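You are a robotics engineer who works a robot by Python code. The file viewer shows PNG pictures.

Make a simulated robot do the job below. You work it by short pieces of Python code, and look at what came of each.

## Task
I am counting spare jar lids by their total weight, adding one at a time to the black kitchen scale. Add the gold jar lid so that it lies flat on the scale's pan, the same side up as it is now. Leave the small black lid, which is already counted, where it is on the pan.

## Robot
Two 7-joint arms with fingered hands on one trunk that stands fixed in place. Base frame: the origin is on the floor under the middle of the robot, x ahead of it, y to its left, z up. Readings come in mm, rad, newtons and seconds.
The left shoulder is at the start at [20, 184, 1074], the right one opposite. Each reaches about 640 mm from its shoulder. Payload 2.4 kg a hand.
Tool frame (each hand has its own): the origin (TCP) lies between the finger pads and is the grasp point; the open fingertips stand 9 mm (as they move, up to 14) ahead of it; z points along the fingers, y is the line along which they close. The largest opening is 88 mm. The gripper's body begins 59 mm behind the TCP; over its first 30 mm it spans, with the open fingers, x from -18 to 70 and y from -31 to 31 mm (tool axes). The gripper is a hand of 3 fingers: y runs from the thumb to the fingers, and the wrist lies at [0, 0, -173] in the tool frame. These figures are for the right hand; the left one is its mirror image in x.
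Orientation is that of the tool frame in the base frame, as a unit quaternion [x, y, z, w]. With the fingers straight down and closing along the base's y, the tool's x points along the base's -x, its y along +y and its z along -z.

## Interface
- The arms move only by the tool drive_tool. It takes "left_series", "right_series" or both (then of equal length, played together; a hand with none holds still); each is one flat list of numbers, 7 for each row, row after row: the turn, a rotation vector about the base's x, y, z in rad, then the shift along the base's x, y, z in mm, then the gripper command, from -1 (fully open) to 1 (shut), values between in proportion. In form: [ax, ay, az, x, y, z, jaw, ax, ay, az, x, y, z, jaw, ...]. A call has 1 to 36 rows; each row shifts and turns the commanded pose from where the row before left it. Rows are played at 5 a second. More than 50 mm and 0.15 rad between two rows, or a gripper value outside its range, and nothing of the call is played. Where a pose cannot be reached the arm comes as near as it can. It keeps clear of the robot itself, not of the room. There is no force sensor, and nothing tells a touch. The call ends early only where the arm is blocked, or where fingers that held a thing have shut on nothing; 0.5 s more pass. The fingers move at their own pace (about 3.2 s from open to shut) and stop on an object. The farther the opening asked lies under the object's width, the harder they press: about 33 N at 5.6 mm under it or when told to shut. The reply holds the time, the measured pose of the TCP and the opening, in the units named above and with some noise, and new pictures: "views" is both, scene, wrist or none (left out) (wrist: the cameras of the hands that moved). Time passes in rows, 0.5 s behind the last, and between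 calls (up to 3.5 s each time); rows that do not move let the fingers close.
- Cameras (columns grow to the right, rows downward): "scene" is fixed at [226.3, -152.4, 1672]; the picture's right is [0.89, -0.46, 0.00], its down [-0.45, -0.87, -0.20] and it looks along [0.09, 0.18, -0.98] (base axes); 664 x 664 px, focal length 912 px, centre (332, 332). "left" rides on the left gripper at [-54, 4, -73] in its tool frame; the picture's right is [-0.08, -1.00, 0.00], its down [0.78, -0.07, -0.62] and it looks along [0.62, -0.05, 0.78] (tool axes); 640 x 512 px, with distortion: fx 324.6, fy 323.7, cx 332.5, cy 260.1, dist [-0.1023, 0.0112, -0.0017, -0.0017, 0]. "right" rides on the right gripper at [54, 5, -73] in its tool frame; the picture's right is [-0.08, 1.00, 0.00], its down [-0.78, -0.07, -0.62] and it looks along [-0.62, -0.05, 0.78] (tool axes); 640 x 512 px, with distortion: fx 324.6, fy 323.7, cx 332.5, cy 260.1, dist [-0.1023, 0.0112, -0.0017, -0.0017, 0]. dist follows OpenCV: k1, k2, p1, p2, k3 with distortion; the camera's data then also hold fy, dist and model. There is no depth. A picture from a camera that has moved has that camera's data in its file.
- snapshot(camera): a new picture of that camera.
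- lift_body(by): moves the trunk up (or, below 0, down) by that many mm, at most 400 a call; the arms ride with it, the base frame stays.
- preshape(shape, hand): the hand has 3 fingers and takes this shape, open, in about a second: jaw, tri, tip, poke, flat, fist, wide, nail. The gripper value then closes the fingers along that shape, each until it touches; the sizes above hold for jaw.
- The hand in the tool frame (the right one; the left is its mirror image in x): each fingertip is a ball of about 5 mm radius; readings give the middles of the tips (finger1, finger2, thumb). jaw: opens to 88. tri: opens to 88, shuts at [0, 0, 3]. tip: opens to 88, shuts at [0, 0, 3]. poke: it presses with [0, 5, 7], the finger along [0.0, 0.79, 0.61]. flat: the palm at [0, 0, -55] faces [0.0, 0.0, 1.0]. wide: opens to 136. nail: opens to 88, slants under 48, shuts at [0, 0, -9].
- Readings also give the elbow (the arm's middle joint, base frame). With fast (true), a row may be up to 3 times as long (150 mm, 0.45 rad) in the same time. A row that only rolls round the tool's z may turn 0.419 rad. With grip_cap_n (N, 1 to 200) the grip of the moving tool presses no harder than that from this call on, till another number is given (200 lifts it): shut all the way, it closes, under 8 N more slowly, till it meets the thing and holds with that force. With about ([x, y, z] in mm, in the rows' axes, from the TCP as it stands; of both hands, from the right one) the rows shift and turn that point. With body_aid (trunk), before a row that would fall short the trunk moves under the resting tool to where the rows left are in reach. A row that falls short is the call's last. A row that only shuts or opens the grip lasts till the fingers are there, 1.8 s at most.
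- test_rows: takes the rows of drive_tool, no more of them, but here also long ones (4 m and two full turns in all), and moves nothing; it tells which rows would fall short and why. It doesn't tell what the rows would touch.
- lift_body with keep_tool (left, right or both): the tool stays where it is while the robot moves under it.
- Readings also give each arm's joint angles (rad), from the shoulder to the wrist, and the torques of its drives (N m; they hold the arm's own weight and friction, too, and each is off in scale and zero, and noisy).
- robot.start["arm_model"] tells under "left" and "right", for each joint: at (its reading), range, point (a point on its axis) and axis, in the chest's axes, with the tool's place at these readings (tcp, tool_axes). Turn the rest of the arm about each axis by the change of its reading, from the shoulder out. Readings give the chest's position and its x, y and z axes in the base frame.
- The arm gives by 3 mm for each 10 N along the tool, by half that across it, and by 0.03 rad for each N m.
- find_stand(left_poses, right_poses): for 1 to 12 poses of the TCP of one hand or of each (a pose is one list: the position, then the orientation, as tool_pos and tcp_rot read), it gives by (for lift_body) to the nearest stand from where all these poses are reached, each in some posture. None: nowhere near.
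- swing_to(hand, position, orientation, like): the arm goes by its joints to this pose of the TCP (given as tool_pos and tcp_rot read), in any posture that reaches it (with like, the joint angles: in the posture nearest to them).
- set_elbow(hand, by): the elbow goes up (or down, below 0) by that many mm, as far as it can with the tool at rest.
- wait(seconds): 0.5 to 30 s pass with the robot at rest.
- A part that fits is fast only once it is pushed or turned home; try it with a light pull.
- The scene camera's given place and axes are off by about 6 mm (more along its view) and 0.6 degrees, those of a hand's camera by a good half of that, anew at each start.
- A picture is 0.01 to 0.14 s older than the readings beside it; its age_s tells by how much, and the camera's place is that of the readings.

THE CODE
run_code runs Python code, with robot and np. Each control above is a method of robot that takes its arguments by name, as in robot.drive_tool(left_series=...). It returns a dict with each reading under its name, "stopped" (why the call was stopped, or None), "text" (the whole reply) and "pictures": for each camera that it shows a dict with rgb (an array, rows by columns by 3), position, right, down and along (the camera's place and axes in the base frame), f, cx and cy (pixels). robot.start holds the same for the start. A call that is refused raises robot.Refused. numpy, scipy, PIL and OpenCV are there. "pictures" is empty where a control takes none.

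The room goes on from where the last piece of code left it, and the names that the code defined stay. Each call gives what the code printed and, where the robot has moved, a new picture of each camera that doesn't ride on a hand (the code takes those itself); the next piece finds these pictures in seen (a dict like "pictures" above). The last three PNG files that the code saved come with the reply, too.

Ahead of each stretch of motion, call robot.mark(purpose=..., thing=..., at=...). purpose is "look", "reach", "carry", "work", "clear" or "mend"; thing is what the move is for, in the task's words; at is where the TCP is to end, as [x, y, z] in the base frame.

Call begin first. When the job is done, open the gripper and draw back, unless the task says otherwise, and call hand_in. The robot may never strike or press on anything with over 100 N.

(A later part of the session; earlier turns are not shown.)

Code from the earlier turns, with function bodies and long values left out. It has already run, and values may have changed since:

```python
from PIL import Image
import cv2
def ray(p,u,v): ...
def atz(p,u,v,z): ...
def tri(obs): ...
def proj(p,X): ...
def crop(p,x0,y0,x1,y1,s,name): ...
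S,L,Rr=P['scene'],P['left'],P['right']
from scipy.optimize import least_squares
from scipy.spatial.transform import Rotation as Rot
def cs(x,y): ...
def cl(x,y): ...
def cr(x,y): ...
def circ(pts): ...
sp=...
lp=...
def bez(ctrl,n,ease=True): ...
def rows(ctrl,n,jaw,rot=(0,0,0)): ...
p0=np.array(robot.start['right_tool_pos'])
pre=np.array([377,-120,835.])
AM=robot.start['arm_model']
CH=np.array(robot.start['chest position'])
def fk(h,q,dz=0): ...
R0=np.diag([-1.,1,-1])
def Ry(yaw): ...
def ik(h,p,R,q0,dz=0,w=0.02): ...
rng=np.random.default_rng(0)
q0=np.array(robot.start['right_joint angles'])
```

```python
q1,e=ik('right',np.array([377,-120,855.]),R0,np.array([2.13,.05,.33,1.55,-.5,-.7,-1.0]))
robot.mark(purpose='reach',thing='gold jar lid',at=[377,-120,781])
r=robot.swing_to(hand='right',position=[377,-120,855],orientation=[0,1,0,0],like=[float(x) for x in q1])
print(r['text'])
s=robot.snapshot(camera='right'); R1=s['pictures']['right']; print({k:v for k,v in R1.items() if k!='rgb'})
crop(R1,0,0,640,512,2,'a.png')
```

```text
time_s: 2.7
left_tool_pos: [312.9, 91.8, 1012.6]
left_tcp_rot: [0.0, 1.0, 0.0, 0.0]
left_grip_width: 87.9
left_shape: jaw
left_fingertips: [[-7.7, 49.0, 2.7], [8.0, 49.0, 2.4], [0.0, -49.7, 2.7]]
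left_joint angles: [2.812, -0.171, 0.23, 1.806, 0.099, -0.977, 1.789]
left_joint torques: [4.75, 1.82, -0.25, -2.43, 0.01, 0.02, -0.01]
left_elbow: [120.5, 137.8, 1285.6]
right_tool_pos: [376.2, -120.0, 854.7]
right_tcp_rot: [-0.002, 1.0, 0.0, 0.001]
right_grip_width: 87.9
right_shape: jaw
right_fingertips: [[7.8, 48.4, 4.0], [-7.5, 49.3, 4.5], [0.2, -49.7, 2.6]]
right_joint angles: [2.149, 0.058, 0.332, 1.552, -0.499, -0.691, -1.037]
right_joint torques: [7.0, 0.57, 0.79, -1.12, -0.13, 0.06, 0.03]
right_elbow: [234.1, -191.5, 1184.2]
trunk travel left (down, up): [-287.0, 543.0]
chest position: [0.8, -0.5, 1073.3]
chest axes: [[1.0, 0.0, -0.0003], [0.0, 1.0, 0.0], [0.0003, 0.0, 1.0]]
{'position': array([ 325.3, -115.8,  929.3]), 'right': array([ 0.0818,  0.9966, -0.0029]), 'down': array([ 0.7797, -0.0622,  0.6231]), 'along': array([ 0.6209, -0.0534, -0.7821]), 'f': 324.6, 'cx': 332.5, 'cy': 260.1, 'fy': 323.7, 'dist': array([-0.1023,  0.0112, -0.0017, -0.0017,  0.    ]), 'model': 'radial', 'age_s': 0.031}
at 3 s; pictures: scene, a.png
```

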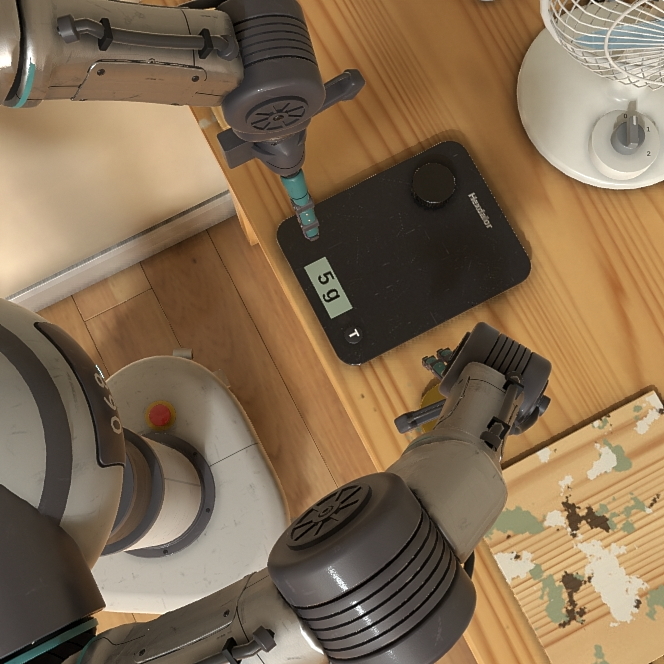

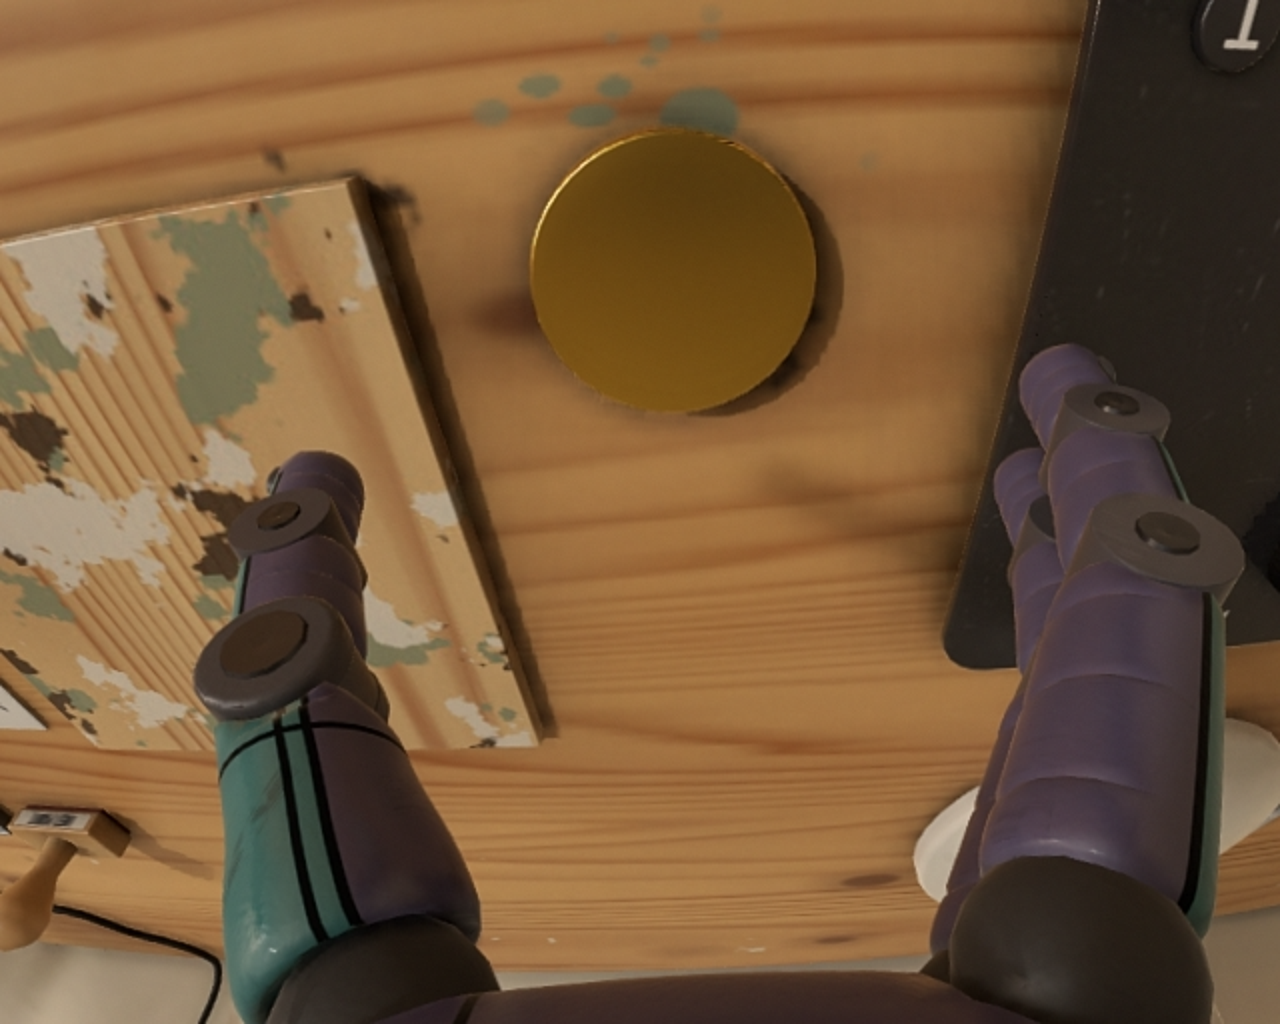

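```python
h=lambda x,y:(x/2,y/2)
V={'S':S,'L':L,'R0':Rr,'R1':R1}
OB={
's1':{'S':cs(283,867),'L':cl(503,774),'R1':h(540,86)},
's2':{'S':cs(357,935),'L':cl(597,758),'R1':h(492,112)},
's3':{'S':cs(235,745),'L':cl(399,738),'R0':cr(303,208),'R1':h(616,86)},
's4':{'S':cs(153,275),'L':cl(38,483),'R0':cr(600,305),'R1':h(869,161)},
's5':{'S':cs(68,635),'L':cl(205,805),'R1':h(711,15)},
's6':{'S':cs(293,767),'L':cl(457,701),'R1':h(592,116)},
'b1':{'S':h(921,988),'L':cl(900,745),'R1':h(352,177)},
'b2':{'S':h(1308,781),'R0':h(980,697),'R1':h(537,745)},
'T':{'S':h(707,668),'L':h(904,174),'R1':h(1245,22)},
'd1':{'S':h(650,514),'L':h(712,118)},'d2':{'S':h(704,616),'L':h(854,134)},'d3':{'S':h(662,637),'L':h(842,194)},'d4':{'S':h(608,534),'L':h(705,178)},
}
def goldedge(p,seed):
    a=cv2.GaussianBlur(p['rgb'].astype(np.float32),(0,0),0.7)
    m=((a[...,2]/(a[...,1]+1)<0.36)&(a[...,0]>60)).astype(np.uint8)
    n,lab=cv2.connectedComponents(cv2.morphologyEx(m,cv2.MORPH_OPEN,np.ones((5,5))))
    m=(lab==lab[seed[1],seed[0]]).astype(np.uint8)
    return m
rp=[h(*q) for q in [(675,127),(745,146),(795,195),(816,268),(800,335),(750,390),(672,412),(600,392),(550,342),(530,268),(549,198),(600,148)]]
EDGE={'S':[cs(*q) for q in sp],'L':[cl(*q) for q in lp],'R1':rp}
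for z in (776,779,782): print(z,circ([atz(R1,*q,z) for q in rp]))
def adj(p,x):
    M=np.stack([p['right'],p['down'],p['along']],1); M2=M@Rot.from_rotvec(x[3:]).as_matrix()
    q=dict(p); q['position']=p['position']+M@x[:3]; q['right'],q['down'],q['along']=M2.T; return q
def bundle():
    names=list(OB); ci={'S':0,'L':1,'R':2}; vs=list(V)
    def cams(x): return {k:adj(V[k],x[6*ci[k[0]]:6*ci[k[0]]+6]+x[24+6*i:30+6*i]) for i,k in enumerate(vs)}
    o=24+6*len(vs)
    def f(x):
        C=cams(x); res=[x[0:3]/[4,4,7],x[3:6]/.007,x[6:9]/2,x[9:12]/.004,x[12:15]/2,x[15:18]/.004]
        for i in range(len(vs)): res+=[x[24+6*i:27+6*i]/.5,x[27+6*i:30+6*i]/.002]
        for i,n in enumerate(names):
            X=x[o+3*i:o+3*i+3]
            for k,uv in OB[n].items(): res.append((proj(C[k],X)[0]-uv)/(0.5 if n[0] in 'sd' else 1.5))
            if n[0]=='s': res.append([(X[2]-x[22])/.1])
            if n[0]=='d': res.append([(X[2]-x[23])/.1])
        for k,e in EDGE.items(): res.append([(np.linalg.norm(atz(C[k],*q,x[20])[:2]-x[18:20])-x[21])/.6 for q in e])
        return np.concatenate(res)
    x0=np.r_[np.zeros(18),377,-120,780,33,768,790,np.zeros(6*len(vs)),np.concatenate([tri([(V[k],*uv) for k,uv in OB[n].items()])[0] for n in names])]
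    r=least_squares(f,x0,x_scale='jac',loss='soft_l1',max_nfev=30)
    sd=np.sqrt(np.diag(np.linalg.inv(r.jac.T@r.jac)))
    print('cost',r.cost,len(r.fun)); print(r.x[:18].reshape(3,6).round(4)); print('lid xyz r, table, pan',r.x[18:24].round(1),sd[18:24].round(1))
    print({n:r.x[o+3*i:o+3*i+3].round(1).tolist() for i,n in enumerate(names)})
    return r.x,cams(r.x)
X,C=bundle()
def tips(s,hand='right'):
    return np.array(s[hand+'_tool_pos'])+Rot.from_quat(s[hand+'_tcp_rot']).apply(np.array(s[hand+'_fingertips']))
print(2*proj(R1,tips(s)),2*proj(C['R1'],tips(s)))
p0=np.array(s['right_tool_pos'])
for tgt in [(408,25),(403,20),(400,15)]:
    W=[p0,[377,-120,781],[377,-120,830],[*tgt,830],[*tgt,802],[*tgt,860],[370,-150,920]]
    ser=[float(v) for d in np.diff(np.array(W,float),axis=0) for v in [0,0,0,*d,-1]]
    print(tgt,robot.test_rows(right_series=ser)['text'])
```

```text
776 (array([ 376.3, -118.5,   33.9]), np.float64(0.17))
779 (array([ 375.3, -118.4,   33.2]), np.float64(0.17))
782 (array([ 374.3, -118.4,   32.6]), np.float64(0.17))
cost 8.533073742362834 164
[[ 0.1207  0.2833  1.5528 -0.0006  0.0003  0.002 ]
 [-2.4306  0.935  -0.0705  0.0002 -0.0004 -0.0005]
 [-1.8553  0.3911  0.985  -0.0017  0.0009  0.0022]]
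lid xyz r, table, pan [ 376.5 -120.5  777.6   33.4  766.1  784.2] [1.8 2.5 2.5 0.3 2.5 3. ]
{'s1': [333.6, -145.6, 766.1], 's2': [337.6, -157.1, 766.1], 's3': [335.3, -129.4, 766.1], 's4': [354.3, -73.5, 766.1], 's5': [323.7, -108.2, 766.1], 's6': [340.6, -135.3, 766.1], 'b1': [346.4, -190.6, 772.5], 'b2': [564.2, -192.0, 777.1], 'T': [326.2, -5.8, 786.8], 'd1': [338.1, 78.2, 784.1], 'd2': [338.2, 18.7, 784.1], 'd3': [314.3, 18.6, 784.2], 'd4': [314.6, 78.5, 784.1]}
Traceback (most recent call last):
  File "code8", line 51, in <module>
    print(2*proj(R1,tips(s)),2*proj(C['R1'],tips(s)))
                    ~~~~^^^
  File "code8", line 50, in tips
    return np.array(s[hand+'_tool_pos'])+Rot.from_quat(s[hand+'_tcp_rot']).apply(np.array(s[hand+'_fingertips']))
                    ~^^^^^^^^^^^^^^^^^^
KeyError: 'right_tool_pos'
at 3 s; pictures: none, as the robot has not moved
```

```python
print(2*proj(R1,tips(r)),2*proj(C['R1'],tips(r)))
p0=np.array(r['right_tool_pos'])
for tgt in [(408,25),(403,20),(400,15)]:
    W=[p0,[377,-120,779],[377,-120,825],[*tgt,825],[*tgt,797],[*tgt,860],[370,-150,920]]
    ser=[float(v) for d in np.diff(np.array(W,float),axis=0) for v in [0,0,0,*d,-1]]
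    print(tgt,robot.test_rows(right_series=ser)['text'])
im=cv2.resize(R1['rgb'],None,fx=2,fy=2,interpolation=cv2.INTER_CUBIC)
for cam,col in((R1,(255,0,0)),(C['R1'],(0,255,0))):
  for t in tips(r):
    d=t-cam['position'];d/=np.linalg.norm(d);a=np.cross(d,[1,0,0]);a/=np.linalg.norm(a);b=np.cross(d,a)
    pp=2*proj(cam,[t+5.4*(a*np.cos(w)+b*np.sin(w)) for w in np.linspace(0,6.28,40)])
    cv2.polylines(im,[pp.astype(np.int32)],True,col,1)
Image.fromarray(im).save('a.png')
```

```text
[[1013.01881216  386.87159863]
 [ 994.17356303  475.8543646 ]
 [ 335.60662925  486.22938163]] [[1030.40759706  381.70493919]
 [1009.9294121   471.76908616]
 [ 344.60893052  483.50792407]]
(408, 25) every row is in reach
right fingertips at the last pose, as now bent (base frame): [[363.0, -101.0, 916.0], [379.0, -101.0, 916.0], [371.0, -200.0, 917.0]]
(403, 20) every row is in reach
right fingertips at the last pose, as now bent (base frame): [[363.0, -101.0, 916.0], [379.0, -101.0, 916.0], [371.0, -200.0, 917.0]]
(400, 15) every row is in reach
right fingertips at the last pose, as now bent (base frame): [[363.0, -101.0, 916.0], [379.0, -101.0, 916.0], [371.0, -200.0, 917.0]]
at 3 s; pictures: scene, a.png
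```

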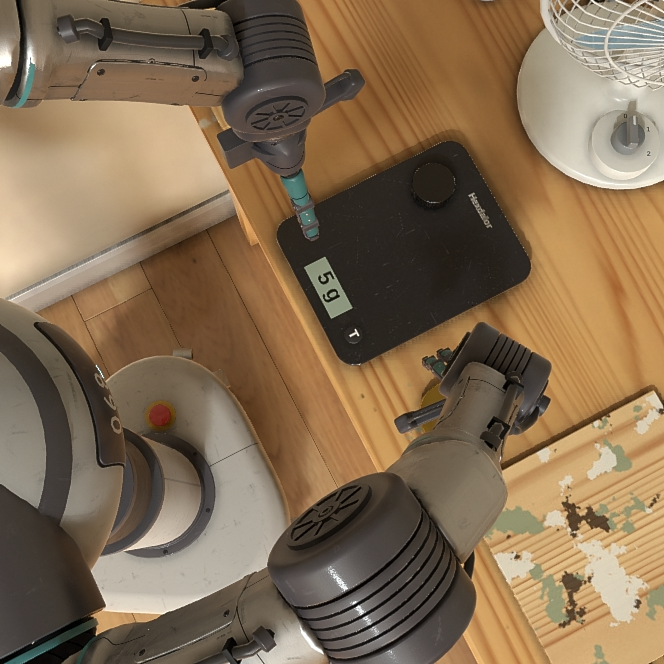

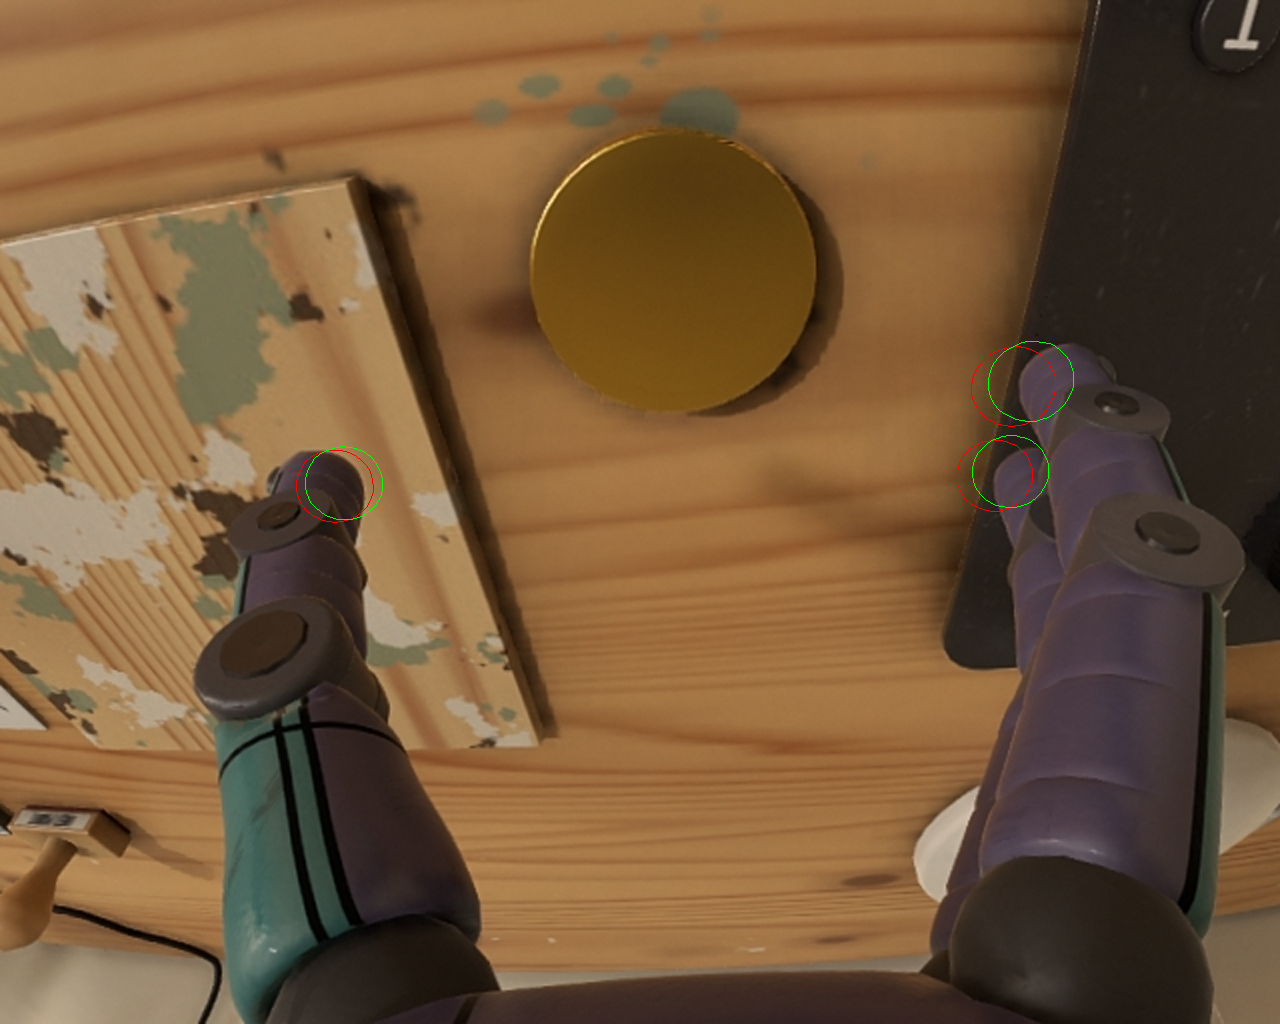

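```python
def cropa(p,x0,y0,x1,y1,s): return np.array(Image.fromarray(p['rgb'][y0:y1,x0:x1]).resize(((x1-x0)*s,(y1-y0)*s),Image.BICUBIC))
Image.fromarray(np.hstack([cropa(Rr,120,200,200,310,8),cropa(Rr,485,160,575,270,8)])).save('a.png')
Image.fromarray(np.hstack([cropa(L,130,190,210,300,8),cropa(L,470,220,560,330,8)])).save('b.png')
print(proj(L,tips(robot.start,'left')),proj(Rr,tips(robot.start)))
```

```text
[[158.25728761 209.94182686]
 [170.30526746 256.07345671]
 [498.92540536 256.56557518]] [[504.40275455 201.64544587]
 [495.06572118 244.86901537]
 [169.23427332 249.9615921 ]]
at 3 s; pictures: a.png, b.png
```

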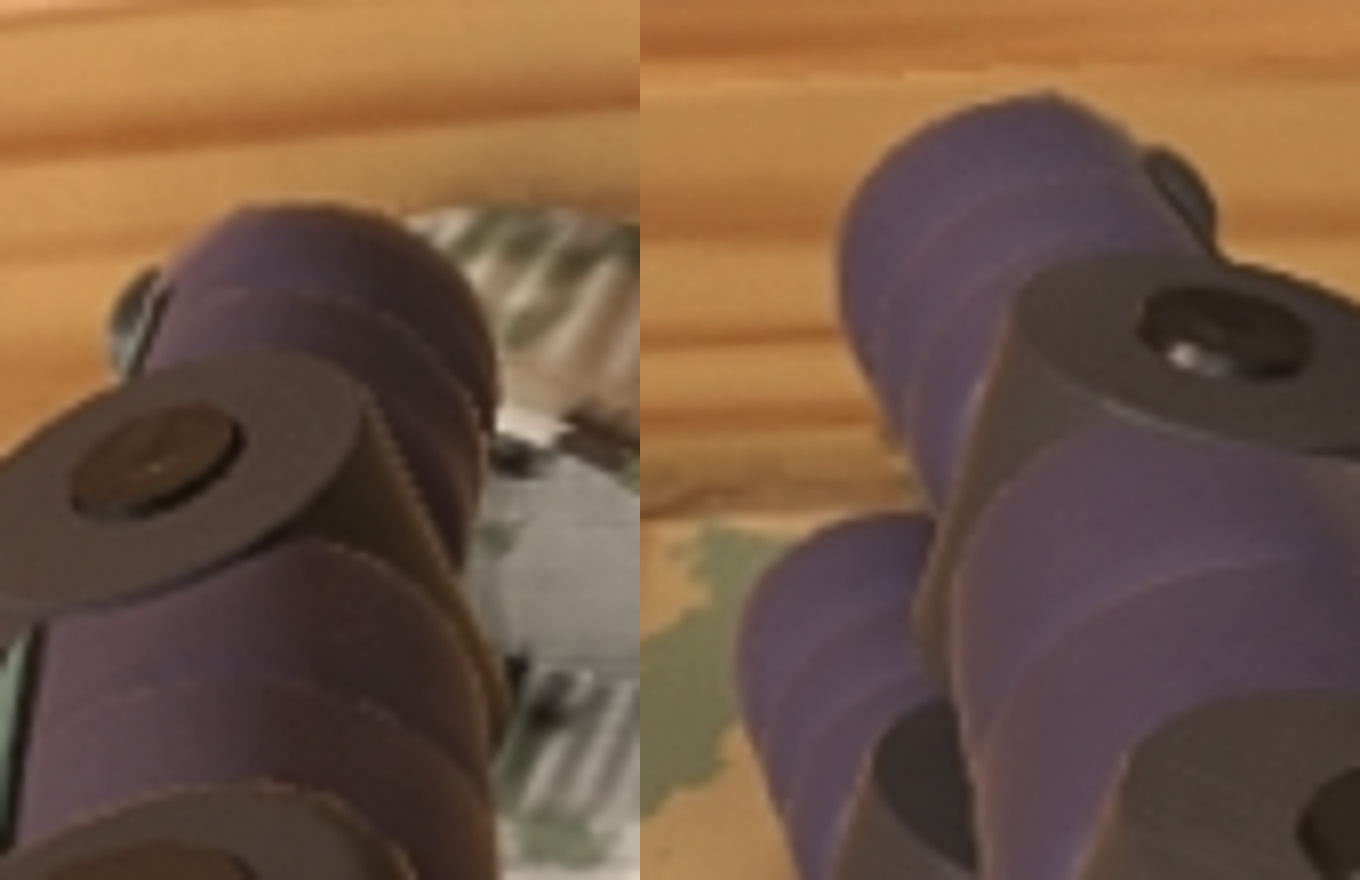

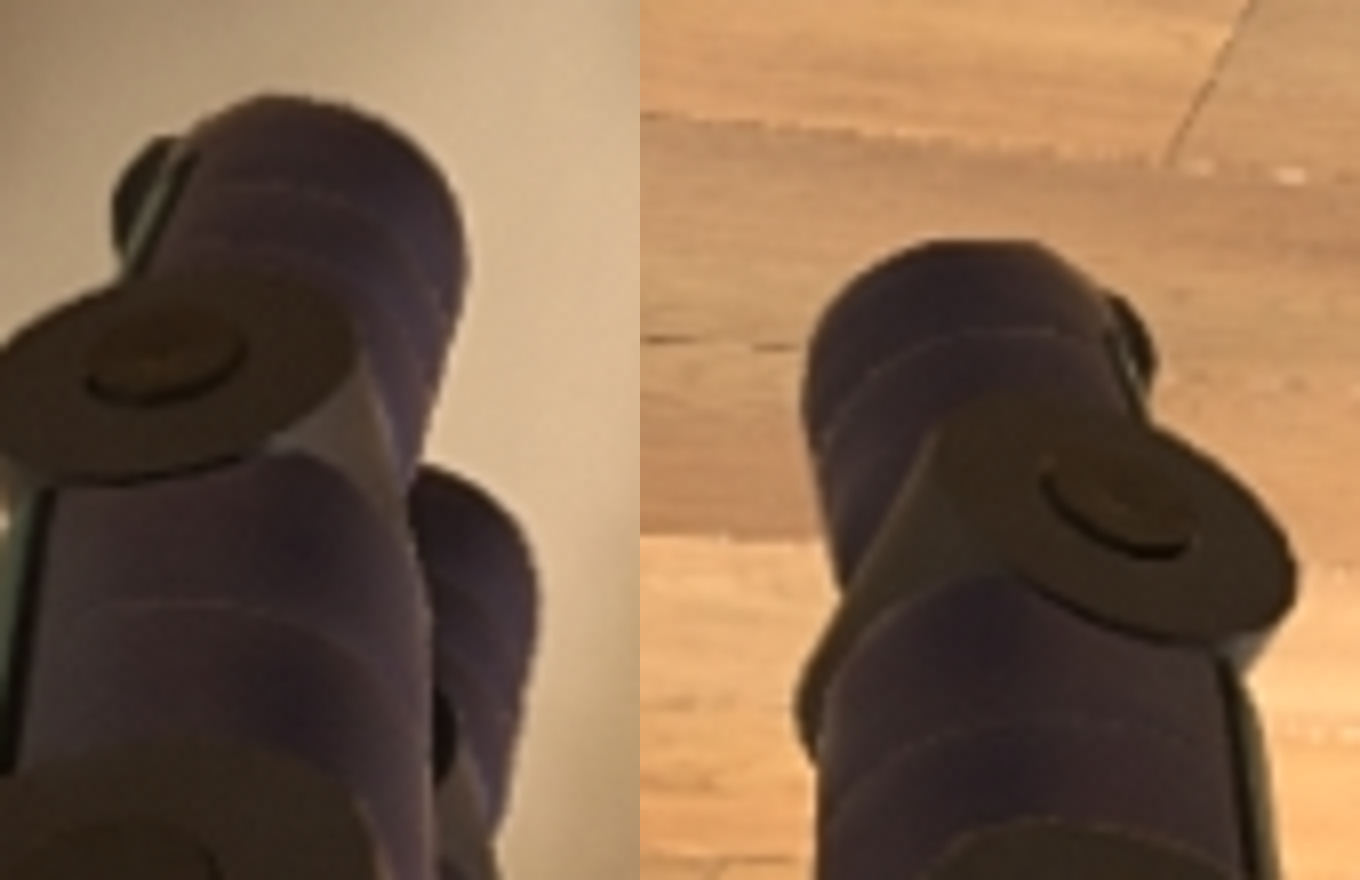

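```python
rt=np.array([(532,192.5),(517.5,242.5),(160.3,246)]); lt=np.array([(167.5,222),(179,265.5),(511.5,270)])
TIP={'L':(tips(robot.start,'left'),lt),'R0':(tips(robot.start),rt),'R1':(tips(r),rt)}
def bundle(tipw=3.):
    names=list(OB); ci={'S':0,'L':1,'R':2}; vs=list(V)
    def cams(x): return {k:adj(V[k],x[6*ci[k[0]]:6*ci[k[0]]+6]+x[24+6*i:30+6*i]) for i,k in enumerate(vs)}
    o=24+6*len(vs)
    def f(x):
        C=cams(x); res=[x[0:3]/[6,6,12],x[3:6]/.01,x[6:9]/[3.5,3.5,7],x[9:12]/.006,x[12:15]/[3.5,3.5,7],x[15:18]/.006]
        for i in range(len(vs)): res+=[x[24+6*i:27+6*i]/.7,x[27+6*i:30+6*i]/.002]
        for i,n in enumerate(names):
            X=x[o+3*i:o+3*i+3]
            for k,uv in OB[n].items(): res.append((proj(C[k],X)[0]-uv)/(0.5 if n[0] in 'sd' else 1.5))
            if n[0]=='s': res.append([(X[2]-x[22])/.1])
            if n[0]=='d': res.append([(X[2]-x[23])/.1])
        for k,e in EDGE.items(): res.append([(np.linalg.norm(atz(C[k],*q,x[20])[:2]-x[18:20])-x[21])/.6 for q in e])
        for k,(T,uv) in TIP.items(): res.append(((proj(C[k],T)-uv)/tipw).ravel())
        return np.concatenate(res)
    x0=np.r_[np.zeros(18),377,-120,780,33,768,790,np.zeros(6*len(vs)),np.concatenate([tri([(V[k],*uv) for k,uv in OB[n].items()])[0] for n in names])]
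    r=least_squares(f,x0,x_scale='jac',max_nfev=30)
    sd=np.sqrt(np.diag(np.linalg.inv(r.jac.T@r.jac)))
    print('cost',r.cost,len(r.fun)); print(r.x[:18].reshape(3,6).round(4)); print('lid xyz r, table, pan',r.x[18:24].round(1),sd[18:24].round(1))
    print({n:r.x[o+3*i:o+3*i+3].round(1).tolist() for i,n in enumerate(names)})
    C=cams(r.x)
    for k,(T,uv) in TIP.items(): print(k,(proj(C[k],T)-uv).round(1).tolist())
    return r.x,C
_=bundle(100.)
X,C=bundle()
for i in range(3):
    s=robot.snapshot(camera='right'); print(s['pictures']['right']['position'],s['pictures']['right']['along'],s['text'])
```

```text
cost 8.223381220701725 182
[[ 0.5914  0.4637  1.3747 -0.0005  0.0008  0.0016]
 [-2.5283  0.3411  0.1302  0.0024 -0.0005 -0.0006]
 [-2.3084  0.3982  2.7406 -0.0017  0.0012  0.0025]]
lid xyz r, table, pan [ 377.6 -120.9  776.1   33.5  764.6  782.4] [3.1 2.7 4.1 0.3 4.1 4.4]
{'s1': [334.7, -146.0, 764.6], 's2': [338.6, -157.5, 764.6], 's3': [336.3, -129.8, 764.6], 's4': [355.4, -73.9, 764.6], 's5': [324.7, -108.6, 764.6], 's6': [341.7, -135.7, 764.6], 'b1': [347.4, -191.0, 771.3], 'b2': [565.7, -192.5, 775.4], 'T': [327.2, -5.9, 785.1], 'd1': [339.1, 78.3, 782.4], 'd2': [339.2, 18.6, 782.4], 'd3': [315.2, 18.5, 782.4], 'd4': [315.5, 78.6, 782.4]}
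L [[0.0, -12.8], [-0.3, -9.9], [-4.0, -13.7]]
R0 [[-15.5, 4.5], [-11.7, -0.9], [11.0, 1.7]]
R1 [[-12.0, -2.9], [-8.4, -7.0], [10.4, -4.5]]
cost 12.229996405911528 182
[[ 1.5509  0.6343  1.7686 -0.0004  0.001  -0.0011]
 [-3.0849 -3.0957  1.4358  0.0024 -0.0009 -0.0034]
 [-2.3063 -0.3377  8.5635  0.0002  0.0018 -0.0009]]
lid xyz r, table, pan [ 380.  -121.   770.    33.7  758.4  776.1] [0.7 0.6 1.1 0.2 1.1 1.7]
{'s1': [336.9, -146.4, 758.4], 's2': [340.9, -158.0, 758.4], 's3': [338.5, -130.1, 758.4], 's4': [357.5, -73.8, 758.4], 's5': [326.8, -108.8, 758.4], 's6': [343.9, -136.0, 758.4], 'b1': [349.9, -191.6, 765.1], 'b2': [569.5, -192.4, 768.9], 'T': [329.0, -5.5, 778.9], 'd1': [340.7, 79.4, 776.1], 'd2': [341.0, 19.3, 776.1], 'd3': [316.8, 19.1, 776.1], 'd4': [317.0, 79.7, 776.1]}
L [[-0.3, -0.8], [-0.4, 1.7], [0.2, -1.3]]
R0 [[-1.6, 2.2], [0.1, -0.1], [0.8, 1.5]]
R1 [[-0.4, -1.0], [1.3, -2.5], [-0.3, -0.7]]
[ 325.3 -115.8  929.3] [ 0.6209 -0.0534 -0.7821] taken
[ 325.3 -115.8  929.3] [ 0.6209 -0.0534 -0.7821] taken
[ 325.3 -115.8  929.3] [ 0.6209 -0.0534 -0.7821] taken
at 3 s; pictures: none, as the robot has not moved
```

```python
cmd=np.array([377,-120,855.])
def show(r):
    for k in ['stopped','time_s','right_tool_pos','right_tcp_rot','right_grip_width','right_fingertips','right_joint angles','right_joint torques','right_elbow','chest position']: print(k,r[k])
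robot.mark(purpose='reach',thing='gold jar lid',at=[380,-121,772])
t=np.array([379.5,-120.7,785.])
r2=robot.drive_tool(right_series=rows([cmd,t],6,-0.84),views='wrist'); cmd=t
show(r2); R2=r2['pictures']['right']; print(R2['position'],R2['along'])
crop(R2,0,0,640,512,2,'a.png')
```

```text
stopped None
time_s 4.3
right_tool_pos [380.5, -120.3, 784.5]
right_tcp_rot [-0.002, 1.0, -0.001, 0.002]
right_grip_width 80.4
right_fingertips [[8.3, 46.3, 3.3], [-8.7, 46.0, 3.6], [-0.2, -45.8, 3.5]]
right_joint angles [1.916, 0.012, 0.288, 1.421, -0.531, -0.574, -1.03]
right_joint torques [7.3, 0.31, 0.79, -1.06, -0.04, 0.01, 0.02]
right_elbow [253.1, -180.0, 1129.4]
chest position [0.8, -0.5, 1073.3]
[ 328.4 -116.6  858.6] [ 0.6198 -0.0537 -0.783 ]
at 4 s; pictures: scene, a.png
```

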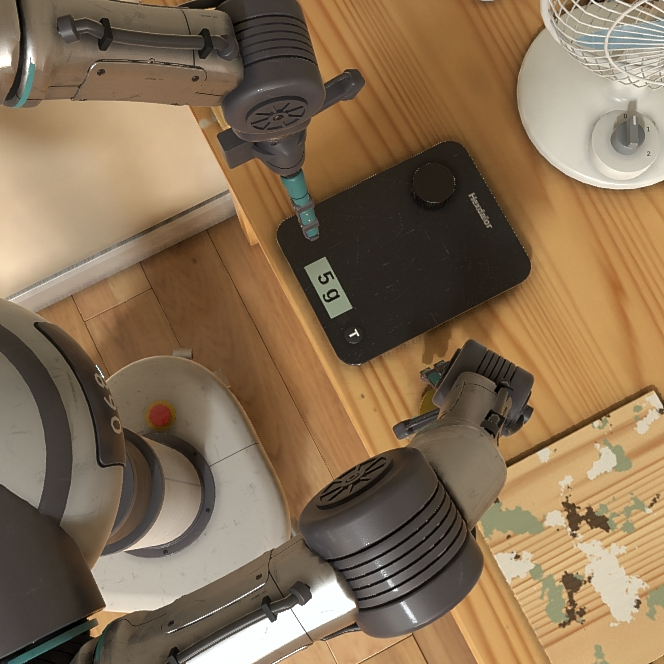

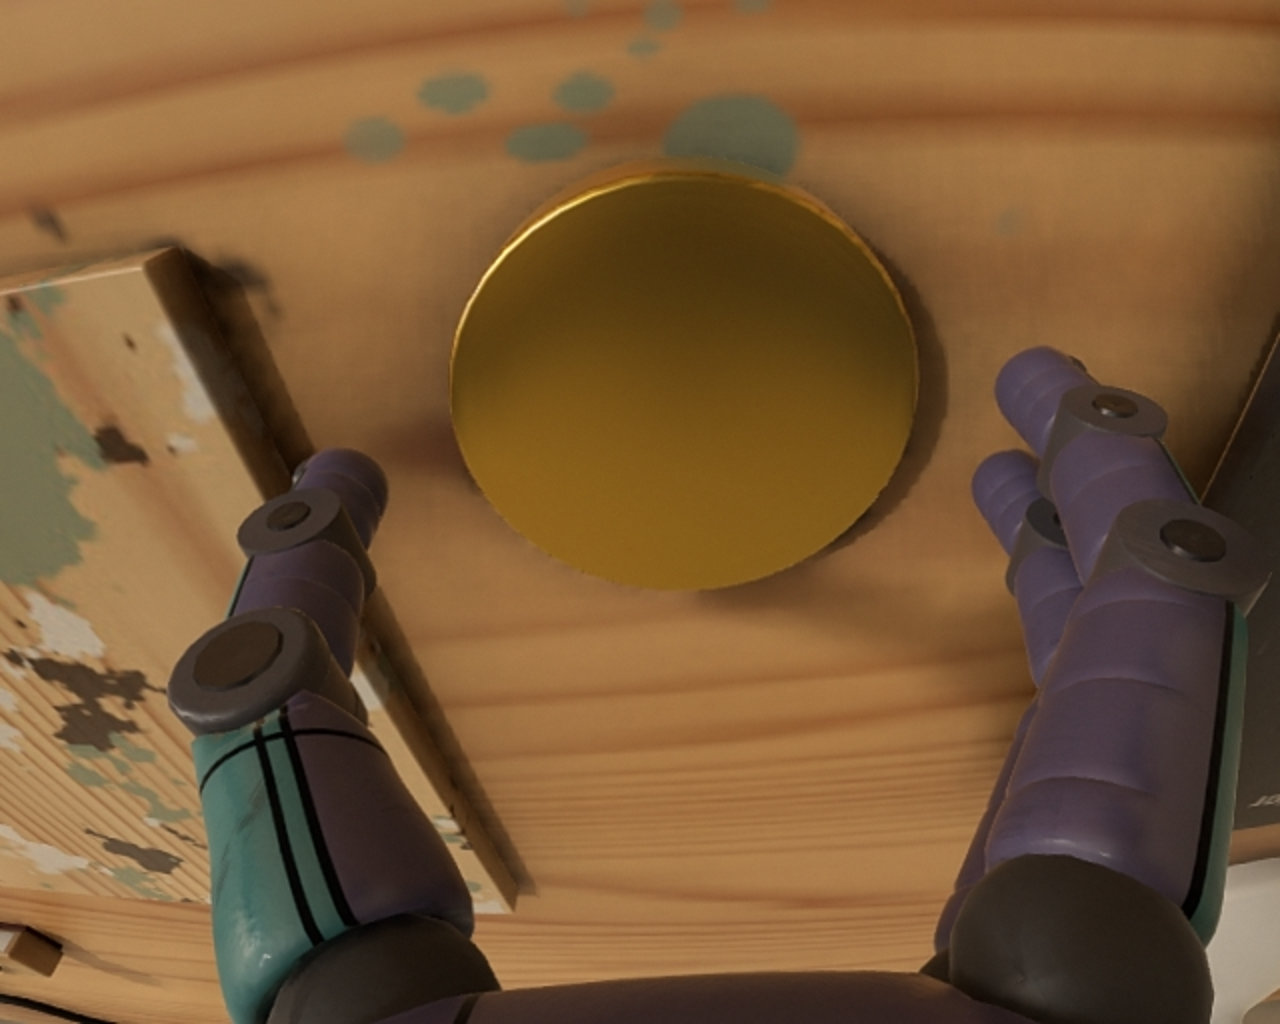

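```python
V['R2']=R2
for n,q in {'s1':(453,92),'s2':(374,139),'s3':(584,92),'s4':(1008,222),'s6':(546,142),'b1':(144,262),'b2':(510,910)}.items(): OB[n]['R2']=h(*q)
EDGE['R2']=[h(*q) for q in [(690,171),(800,200),(880,270),(918,375),(895,470),(820,552),(685,590),(560,560),(480,490),(450,385),(478,285),(570,202)]]
TIP['R2']=(tips(r2),np.array([(519.5,194),(506.5,244),(172,245)]))
X,C=bundle()
T=tips(r2);print(T)
S2=seen['scene']
crop(S2,390,310,490,450,8,'a.png')
L2=robot.snapshot(camera='left')['pictures']['left'];crop(L2,500,0,640,120,8,'b.png')
print((proj(C['L'],T)-[500,0])*8,(proj(C['S'],T)-[390,310])*8)
```

```text
cost 21.405644512939816 220
[[ 1.6563  0.2041  4.3666 -0.0001  0.0009 -0.0017]
 [-3.0595 -3.1912  1.4283  0.0021 -0.0009 -0.0042]
 [-2.1902 -0.3331  8.4181 -0.0013  0.0051  0.0008]]
lid xyz r, table, pan [ 380.2 -120.1  771.    33.5  759.5  777.1] [0.5 0.4 0.8 0.1 0.8 1.6]
{'s1': [337.0, -145.4, 759.5], 's2': [341.1, -157.0, 759.5], 's3': [338.7, -129.2, 759.5], 's4': [357.7, -73.0, 759.5], 's5': [327.0, -108.0, 759.5], 's6': [344.0, -135.0, 759.5], 'b1': [350.1, -189.6, 768.3], 'b2': [569.5, -191.4, 768.7], 'T': [329.2, -5.0, 779.9], 'd1': [340.8, 79.6, 777.1], 'd2': [341.1, 19.7, 777.1], 'd3': [317.0, 19.5, 777.1], 'd4': [317.1, 79.8, 777.1]}
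L [[-0.3, -0.7], [-0.4, 1.8], [0.1, -0.9]]
R0 [[-2.2, 2.0], [-0.5, -0.3], [0.3, 1.8]]
R1 [[-2.9, -1.9], [-1.0, -3.5], [-2.1, -1.0]]
R2 [[4.5, -1.0], [0.0, 3.2], [3.1, 0.2]]
[[ 372.02833275  -74.04026944  781.07389693]
 [ 389.03046073  -74.27279664  780.84243372]
 [ 380.89702583 -166.10571315  781.09279976]]
[[ 353.47379649  365.48886235]
 [ 415.52393195  185.49455796]
 [1105.66999146  450.88050968]] [[ 275.84033223  525.15380561]
 [ 398.12453464  464.4893567 ]
 [ 703.55607139 1163.09232218]]
at 4 s; pictures: a.png, b.png
```

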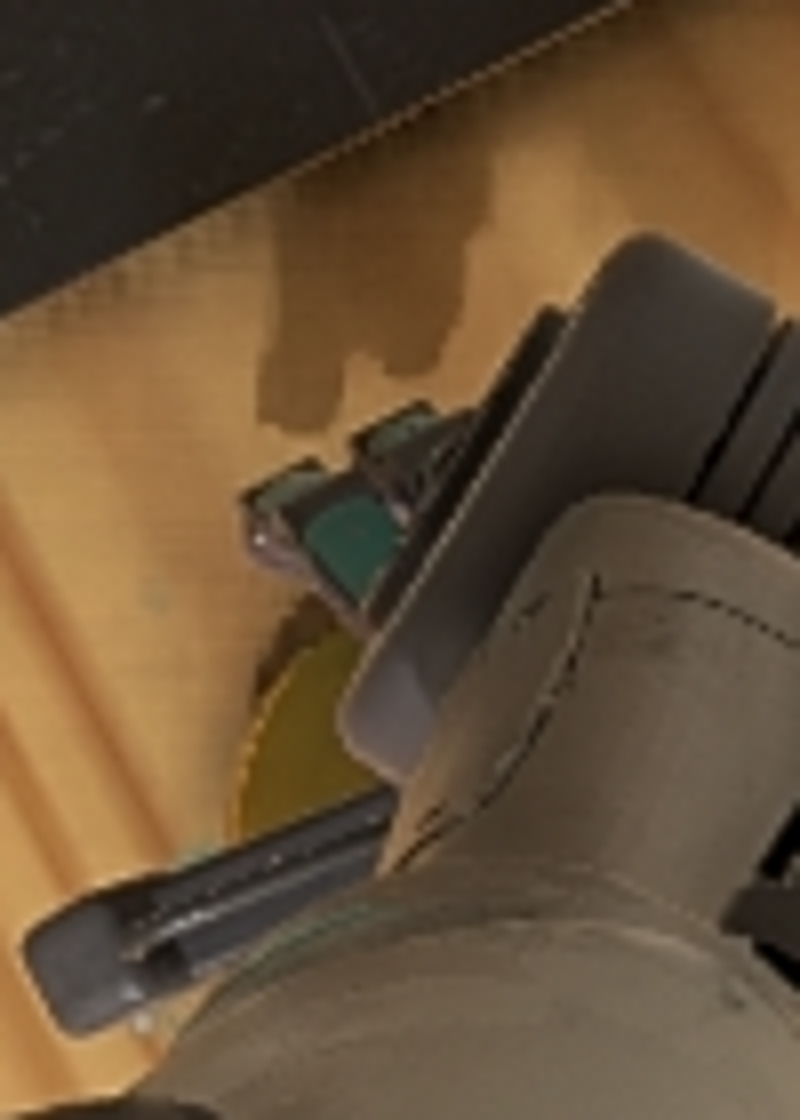

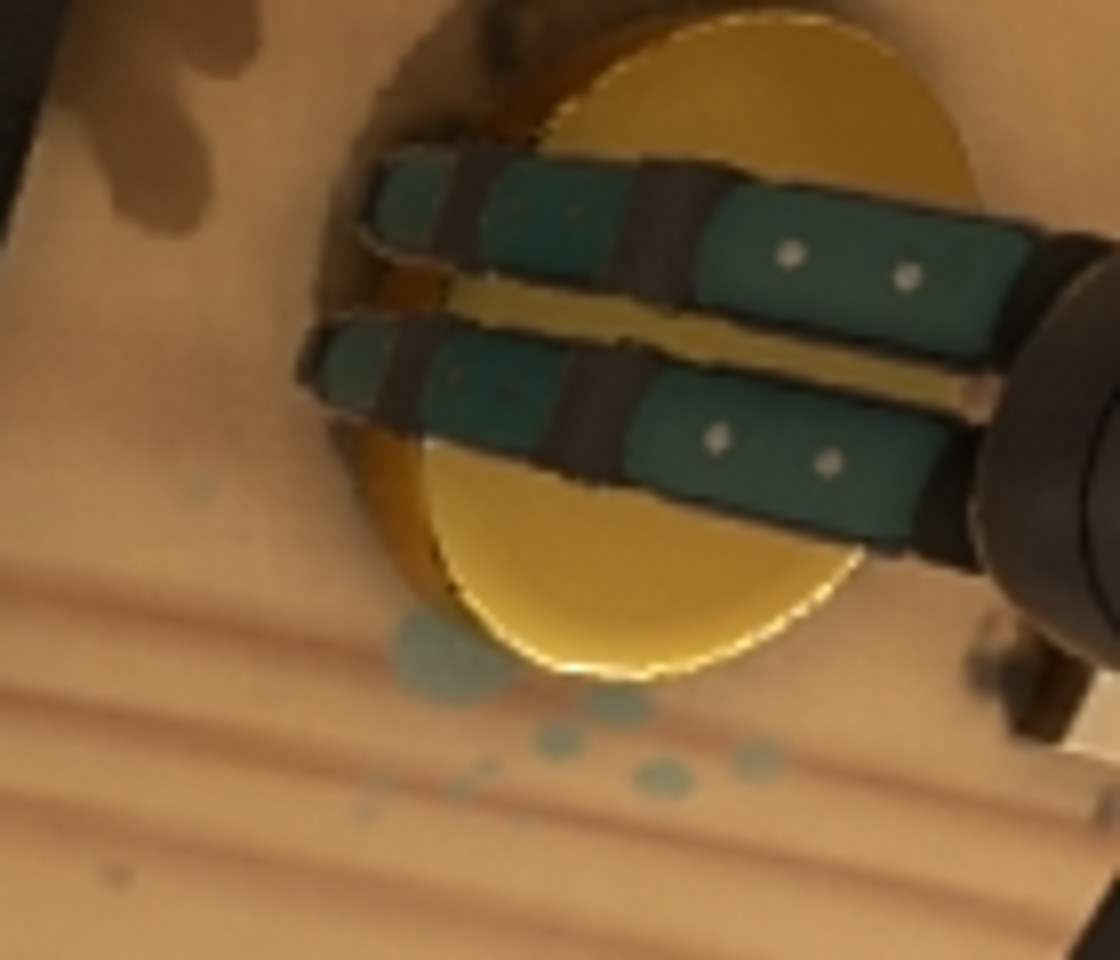

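```python
t=np.array([379.3,-120.6,770.3])
robot.mark(purpose='reach',thing='gold jar lid',at=[380,-120,770])
r3=robot.drive_tool(right_series=rows([cmd,t],3,-0.84)+[0,0,0,0,0,0,1.0]*2,grip_cap_n=12,views='wrist'); cmd=t
show(r3); R3=r3['pictures']['right']
crop(R3,0,0,640,512,2,'a.png')
L3=robot.snapshot(camera='left')['pictures']['left'];crop(L3,500,0,640,120,8,'b.png')
print(tips(r3))
```

```text
stopped None
time_s 7.1
right_tool_pos [379.5, -120.9, 770.0]
right_tcp_rot [-0.002, 1.0, -0.001, 0.002]
right_grip_width 58.4
right_fingertips [[7.9, 32.9, 3.1], [-8.2, 34.3, 2.9], [0.1, -36.8, 3.0]]
right_joint angles [1.868, 0.005, 0.278, 1.391, -0.534, -0.552, -1.028]
right_joint torques [7.36, 0.62, 0.69, -1.09, -0.07, -0.02, 0.0]
right_elbow [259.1, -178.8, 1117.4]
chest position [0.8, -0.5, 1073.3]
[[ 371.48107147  -88.03813546  766.80240028]
 [ 387.57441873  -86.57328724  767.06392212]
 [ 379.55906497 -157.70600835  767.07352414]]
at 7 s; pictures: scene, a.png, b.png
```

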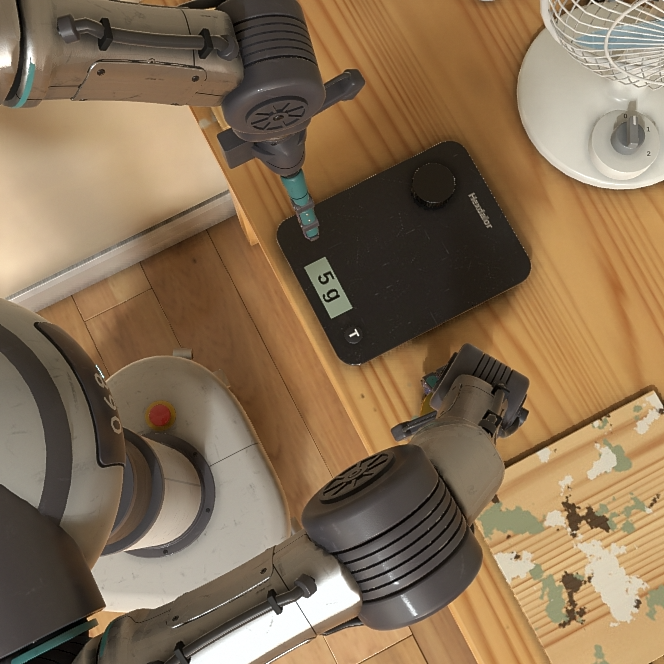

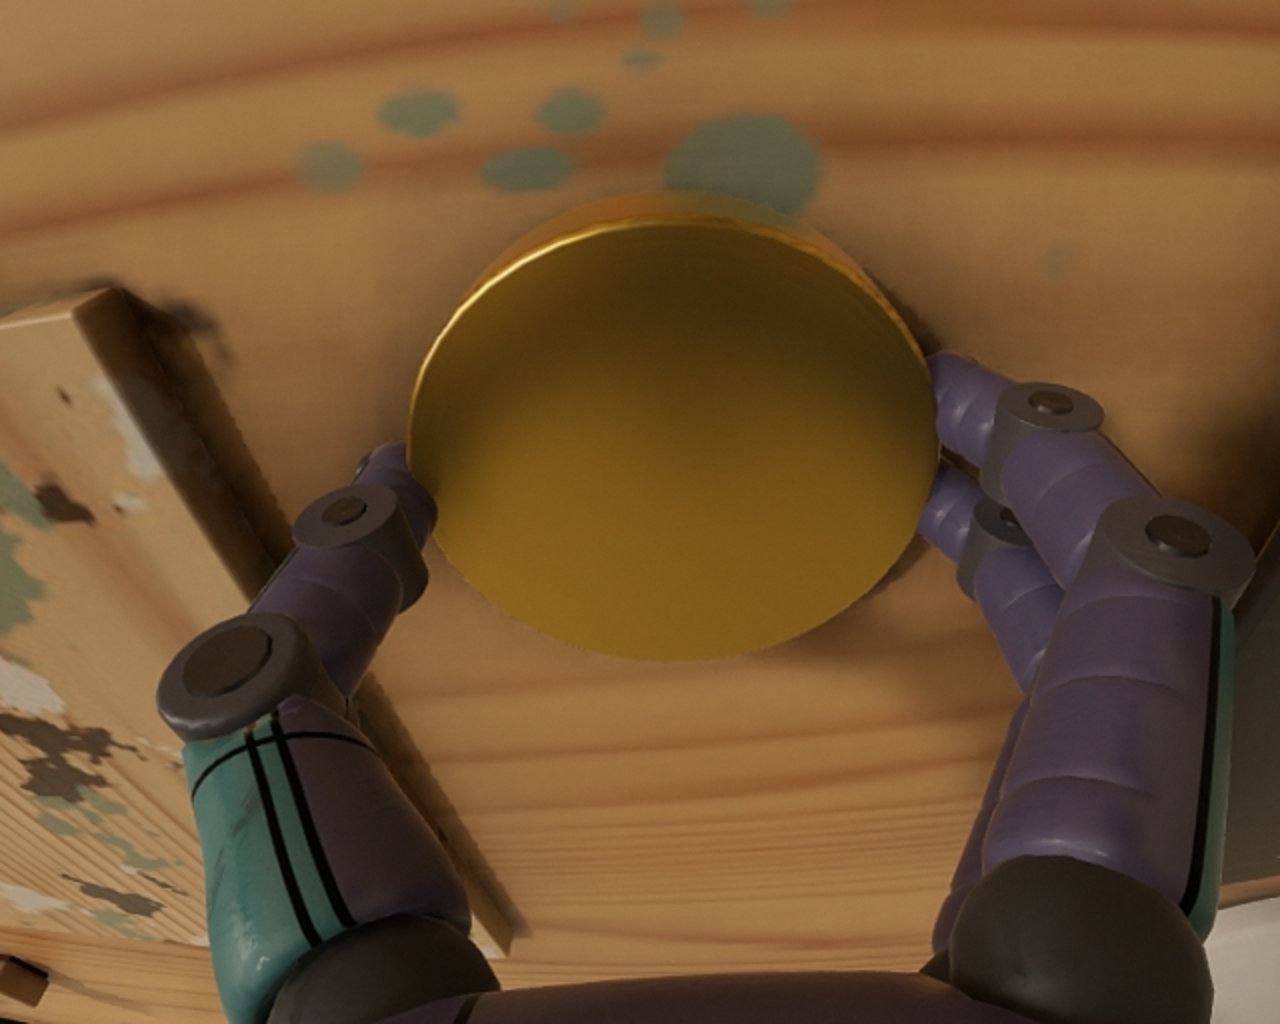

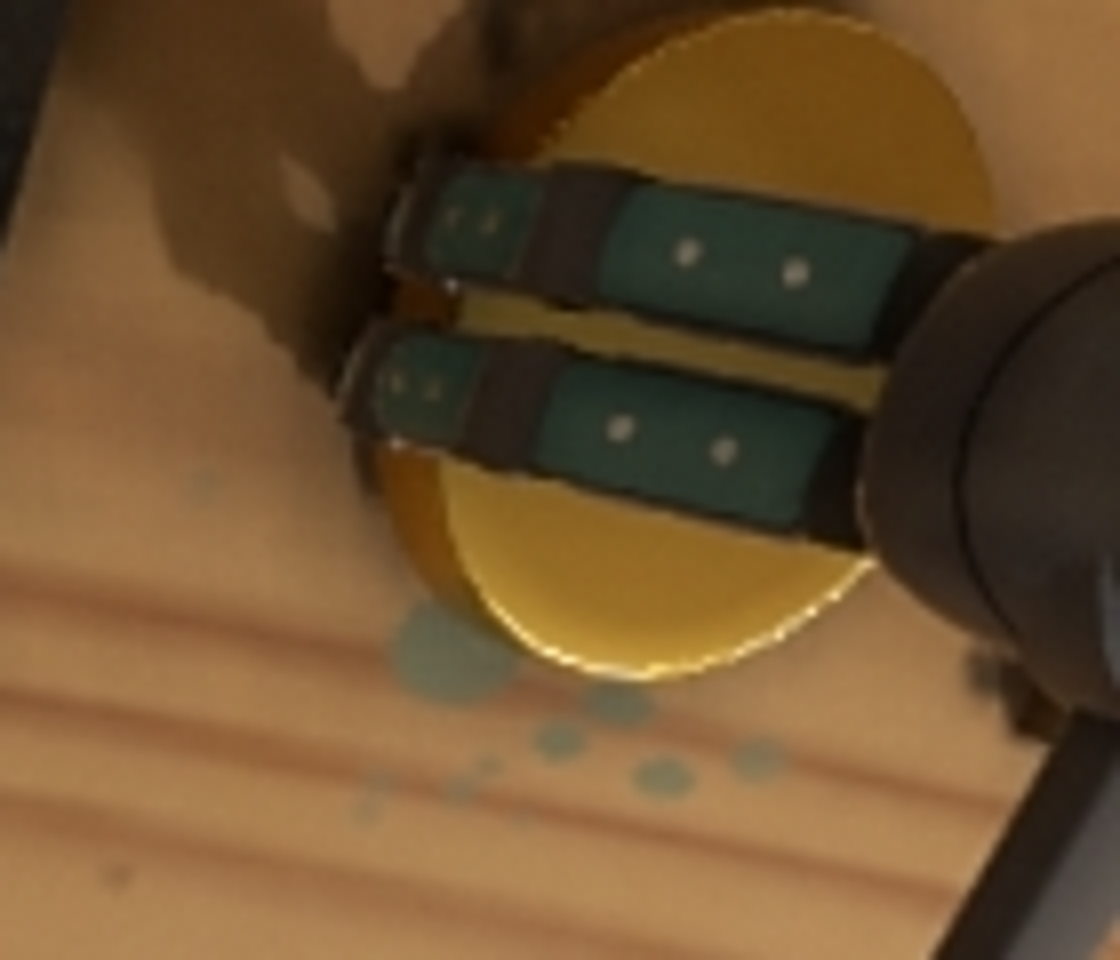

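```python
for n,q in [('c1',(540,447)),('c2',(920,270)),('c3',(1075,558)),('c4',(697,743))]:
    print(n,atz(C['S'],q[0]/2,q[1]/2,777).round(1))
print('black',atz(C['S'],868/2,366/2,792))
t=np.array([409,27,797.])
ser=rows([cmd,cmd+[0,0,68],t+[0,0,42],t],12,1.0)
tr=robot.test_rows(right_series=ser+[0,0,0,0,0,-10,1,0,0,0,0,0,50,1])['text'];print(tr)
if 'every row is in reach' in tr:
    robot.mark(purpose='carry',thing='gold jar lid',at=[409,27,788])
    r4=robot.drive_tool(right_series=ser,views='wrist'); cmd=t
    show(r4); R4=r4['pictures']['right']
    crop(R4,0,0,640,512,2,'a.png')
    L4=robot.snapshot(camera='left')['pictures']['left'];crop(L4,260,0,640,160,4,'b.png')
```

```text
c1 [307.2 136.6 777. ]
c2 [526.2 132.3 777. ]
c3 [520.9 -39.2 777. ]
c4 [308.  -35.6 777. ]
black [472.69730699  94.14248786 792.        ]
every row is in reach
right fingertips at the last pose, as now bent (base frame): [[401.0, 60.0, 834.0], [417.0, 61.0, 834.0], [409.0, -10.0, 834.0]]
stopped None
time_s 9.9
right_tool_pos [408.8, 26.4, 796.0]
right_tcp_rot [-0.002, 1.0, -0.001, 0.002]
right_grip_width 58.2
right_fingertips [[7.9, 32.9, 3.1], [-8.2, 34.3, 2.9], [0.1, -36.8, 3.0]]
right_joint angles [1.607, -0.37, 0.454, 0.614, -0.518, -1.056, -0.915]
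right_joint torques [7.14, 0.13, 0.51, -1.82, -0.07, -0.06, 0.03]
right_elbow [241.3, -87.6, 1059.3]
chest position [0.4, -0.3, 1074.7]
at 10 s; pictures: scene, a.png, b.png
```

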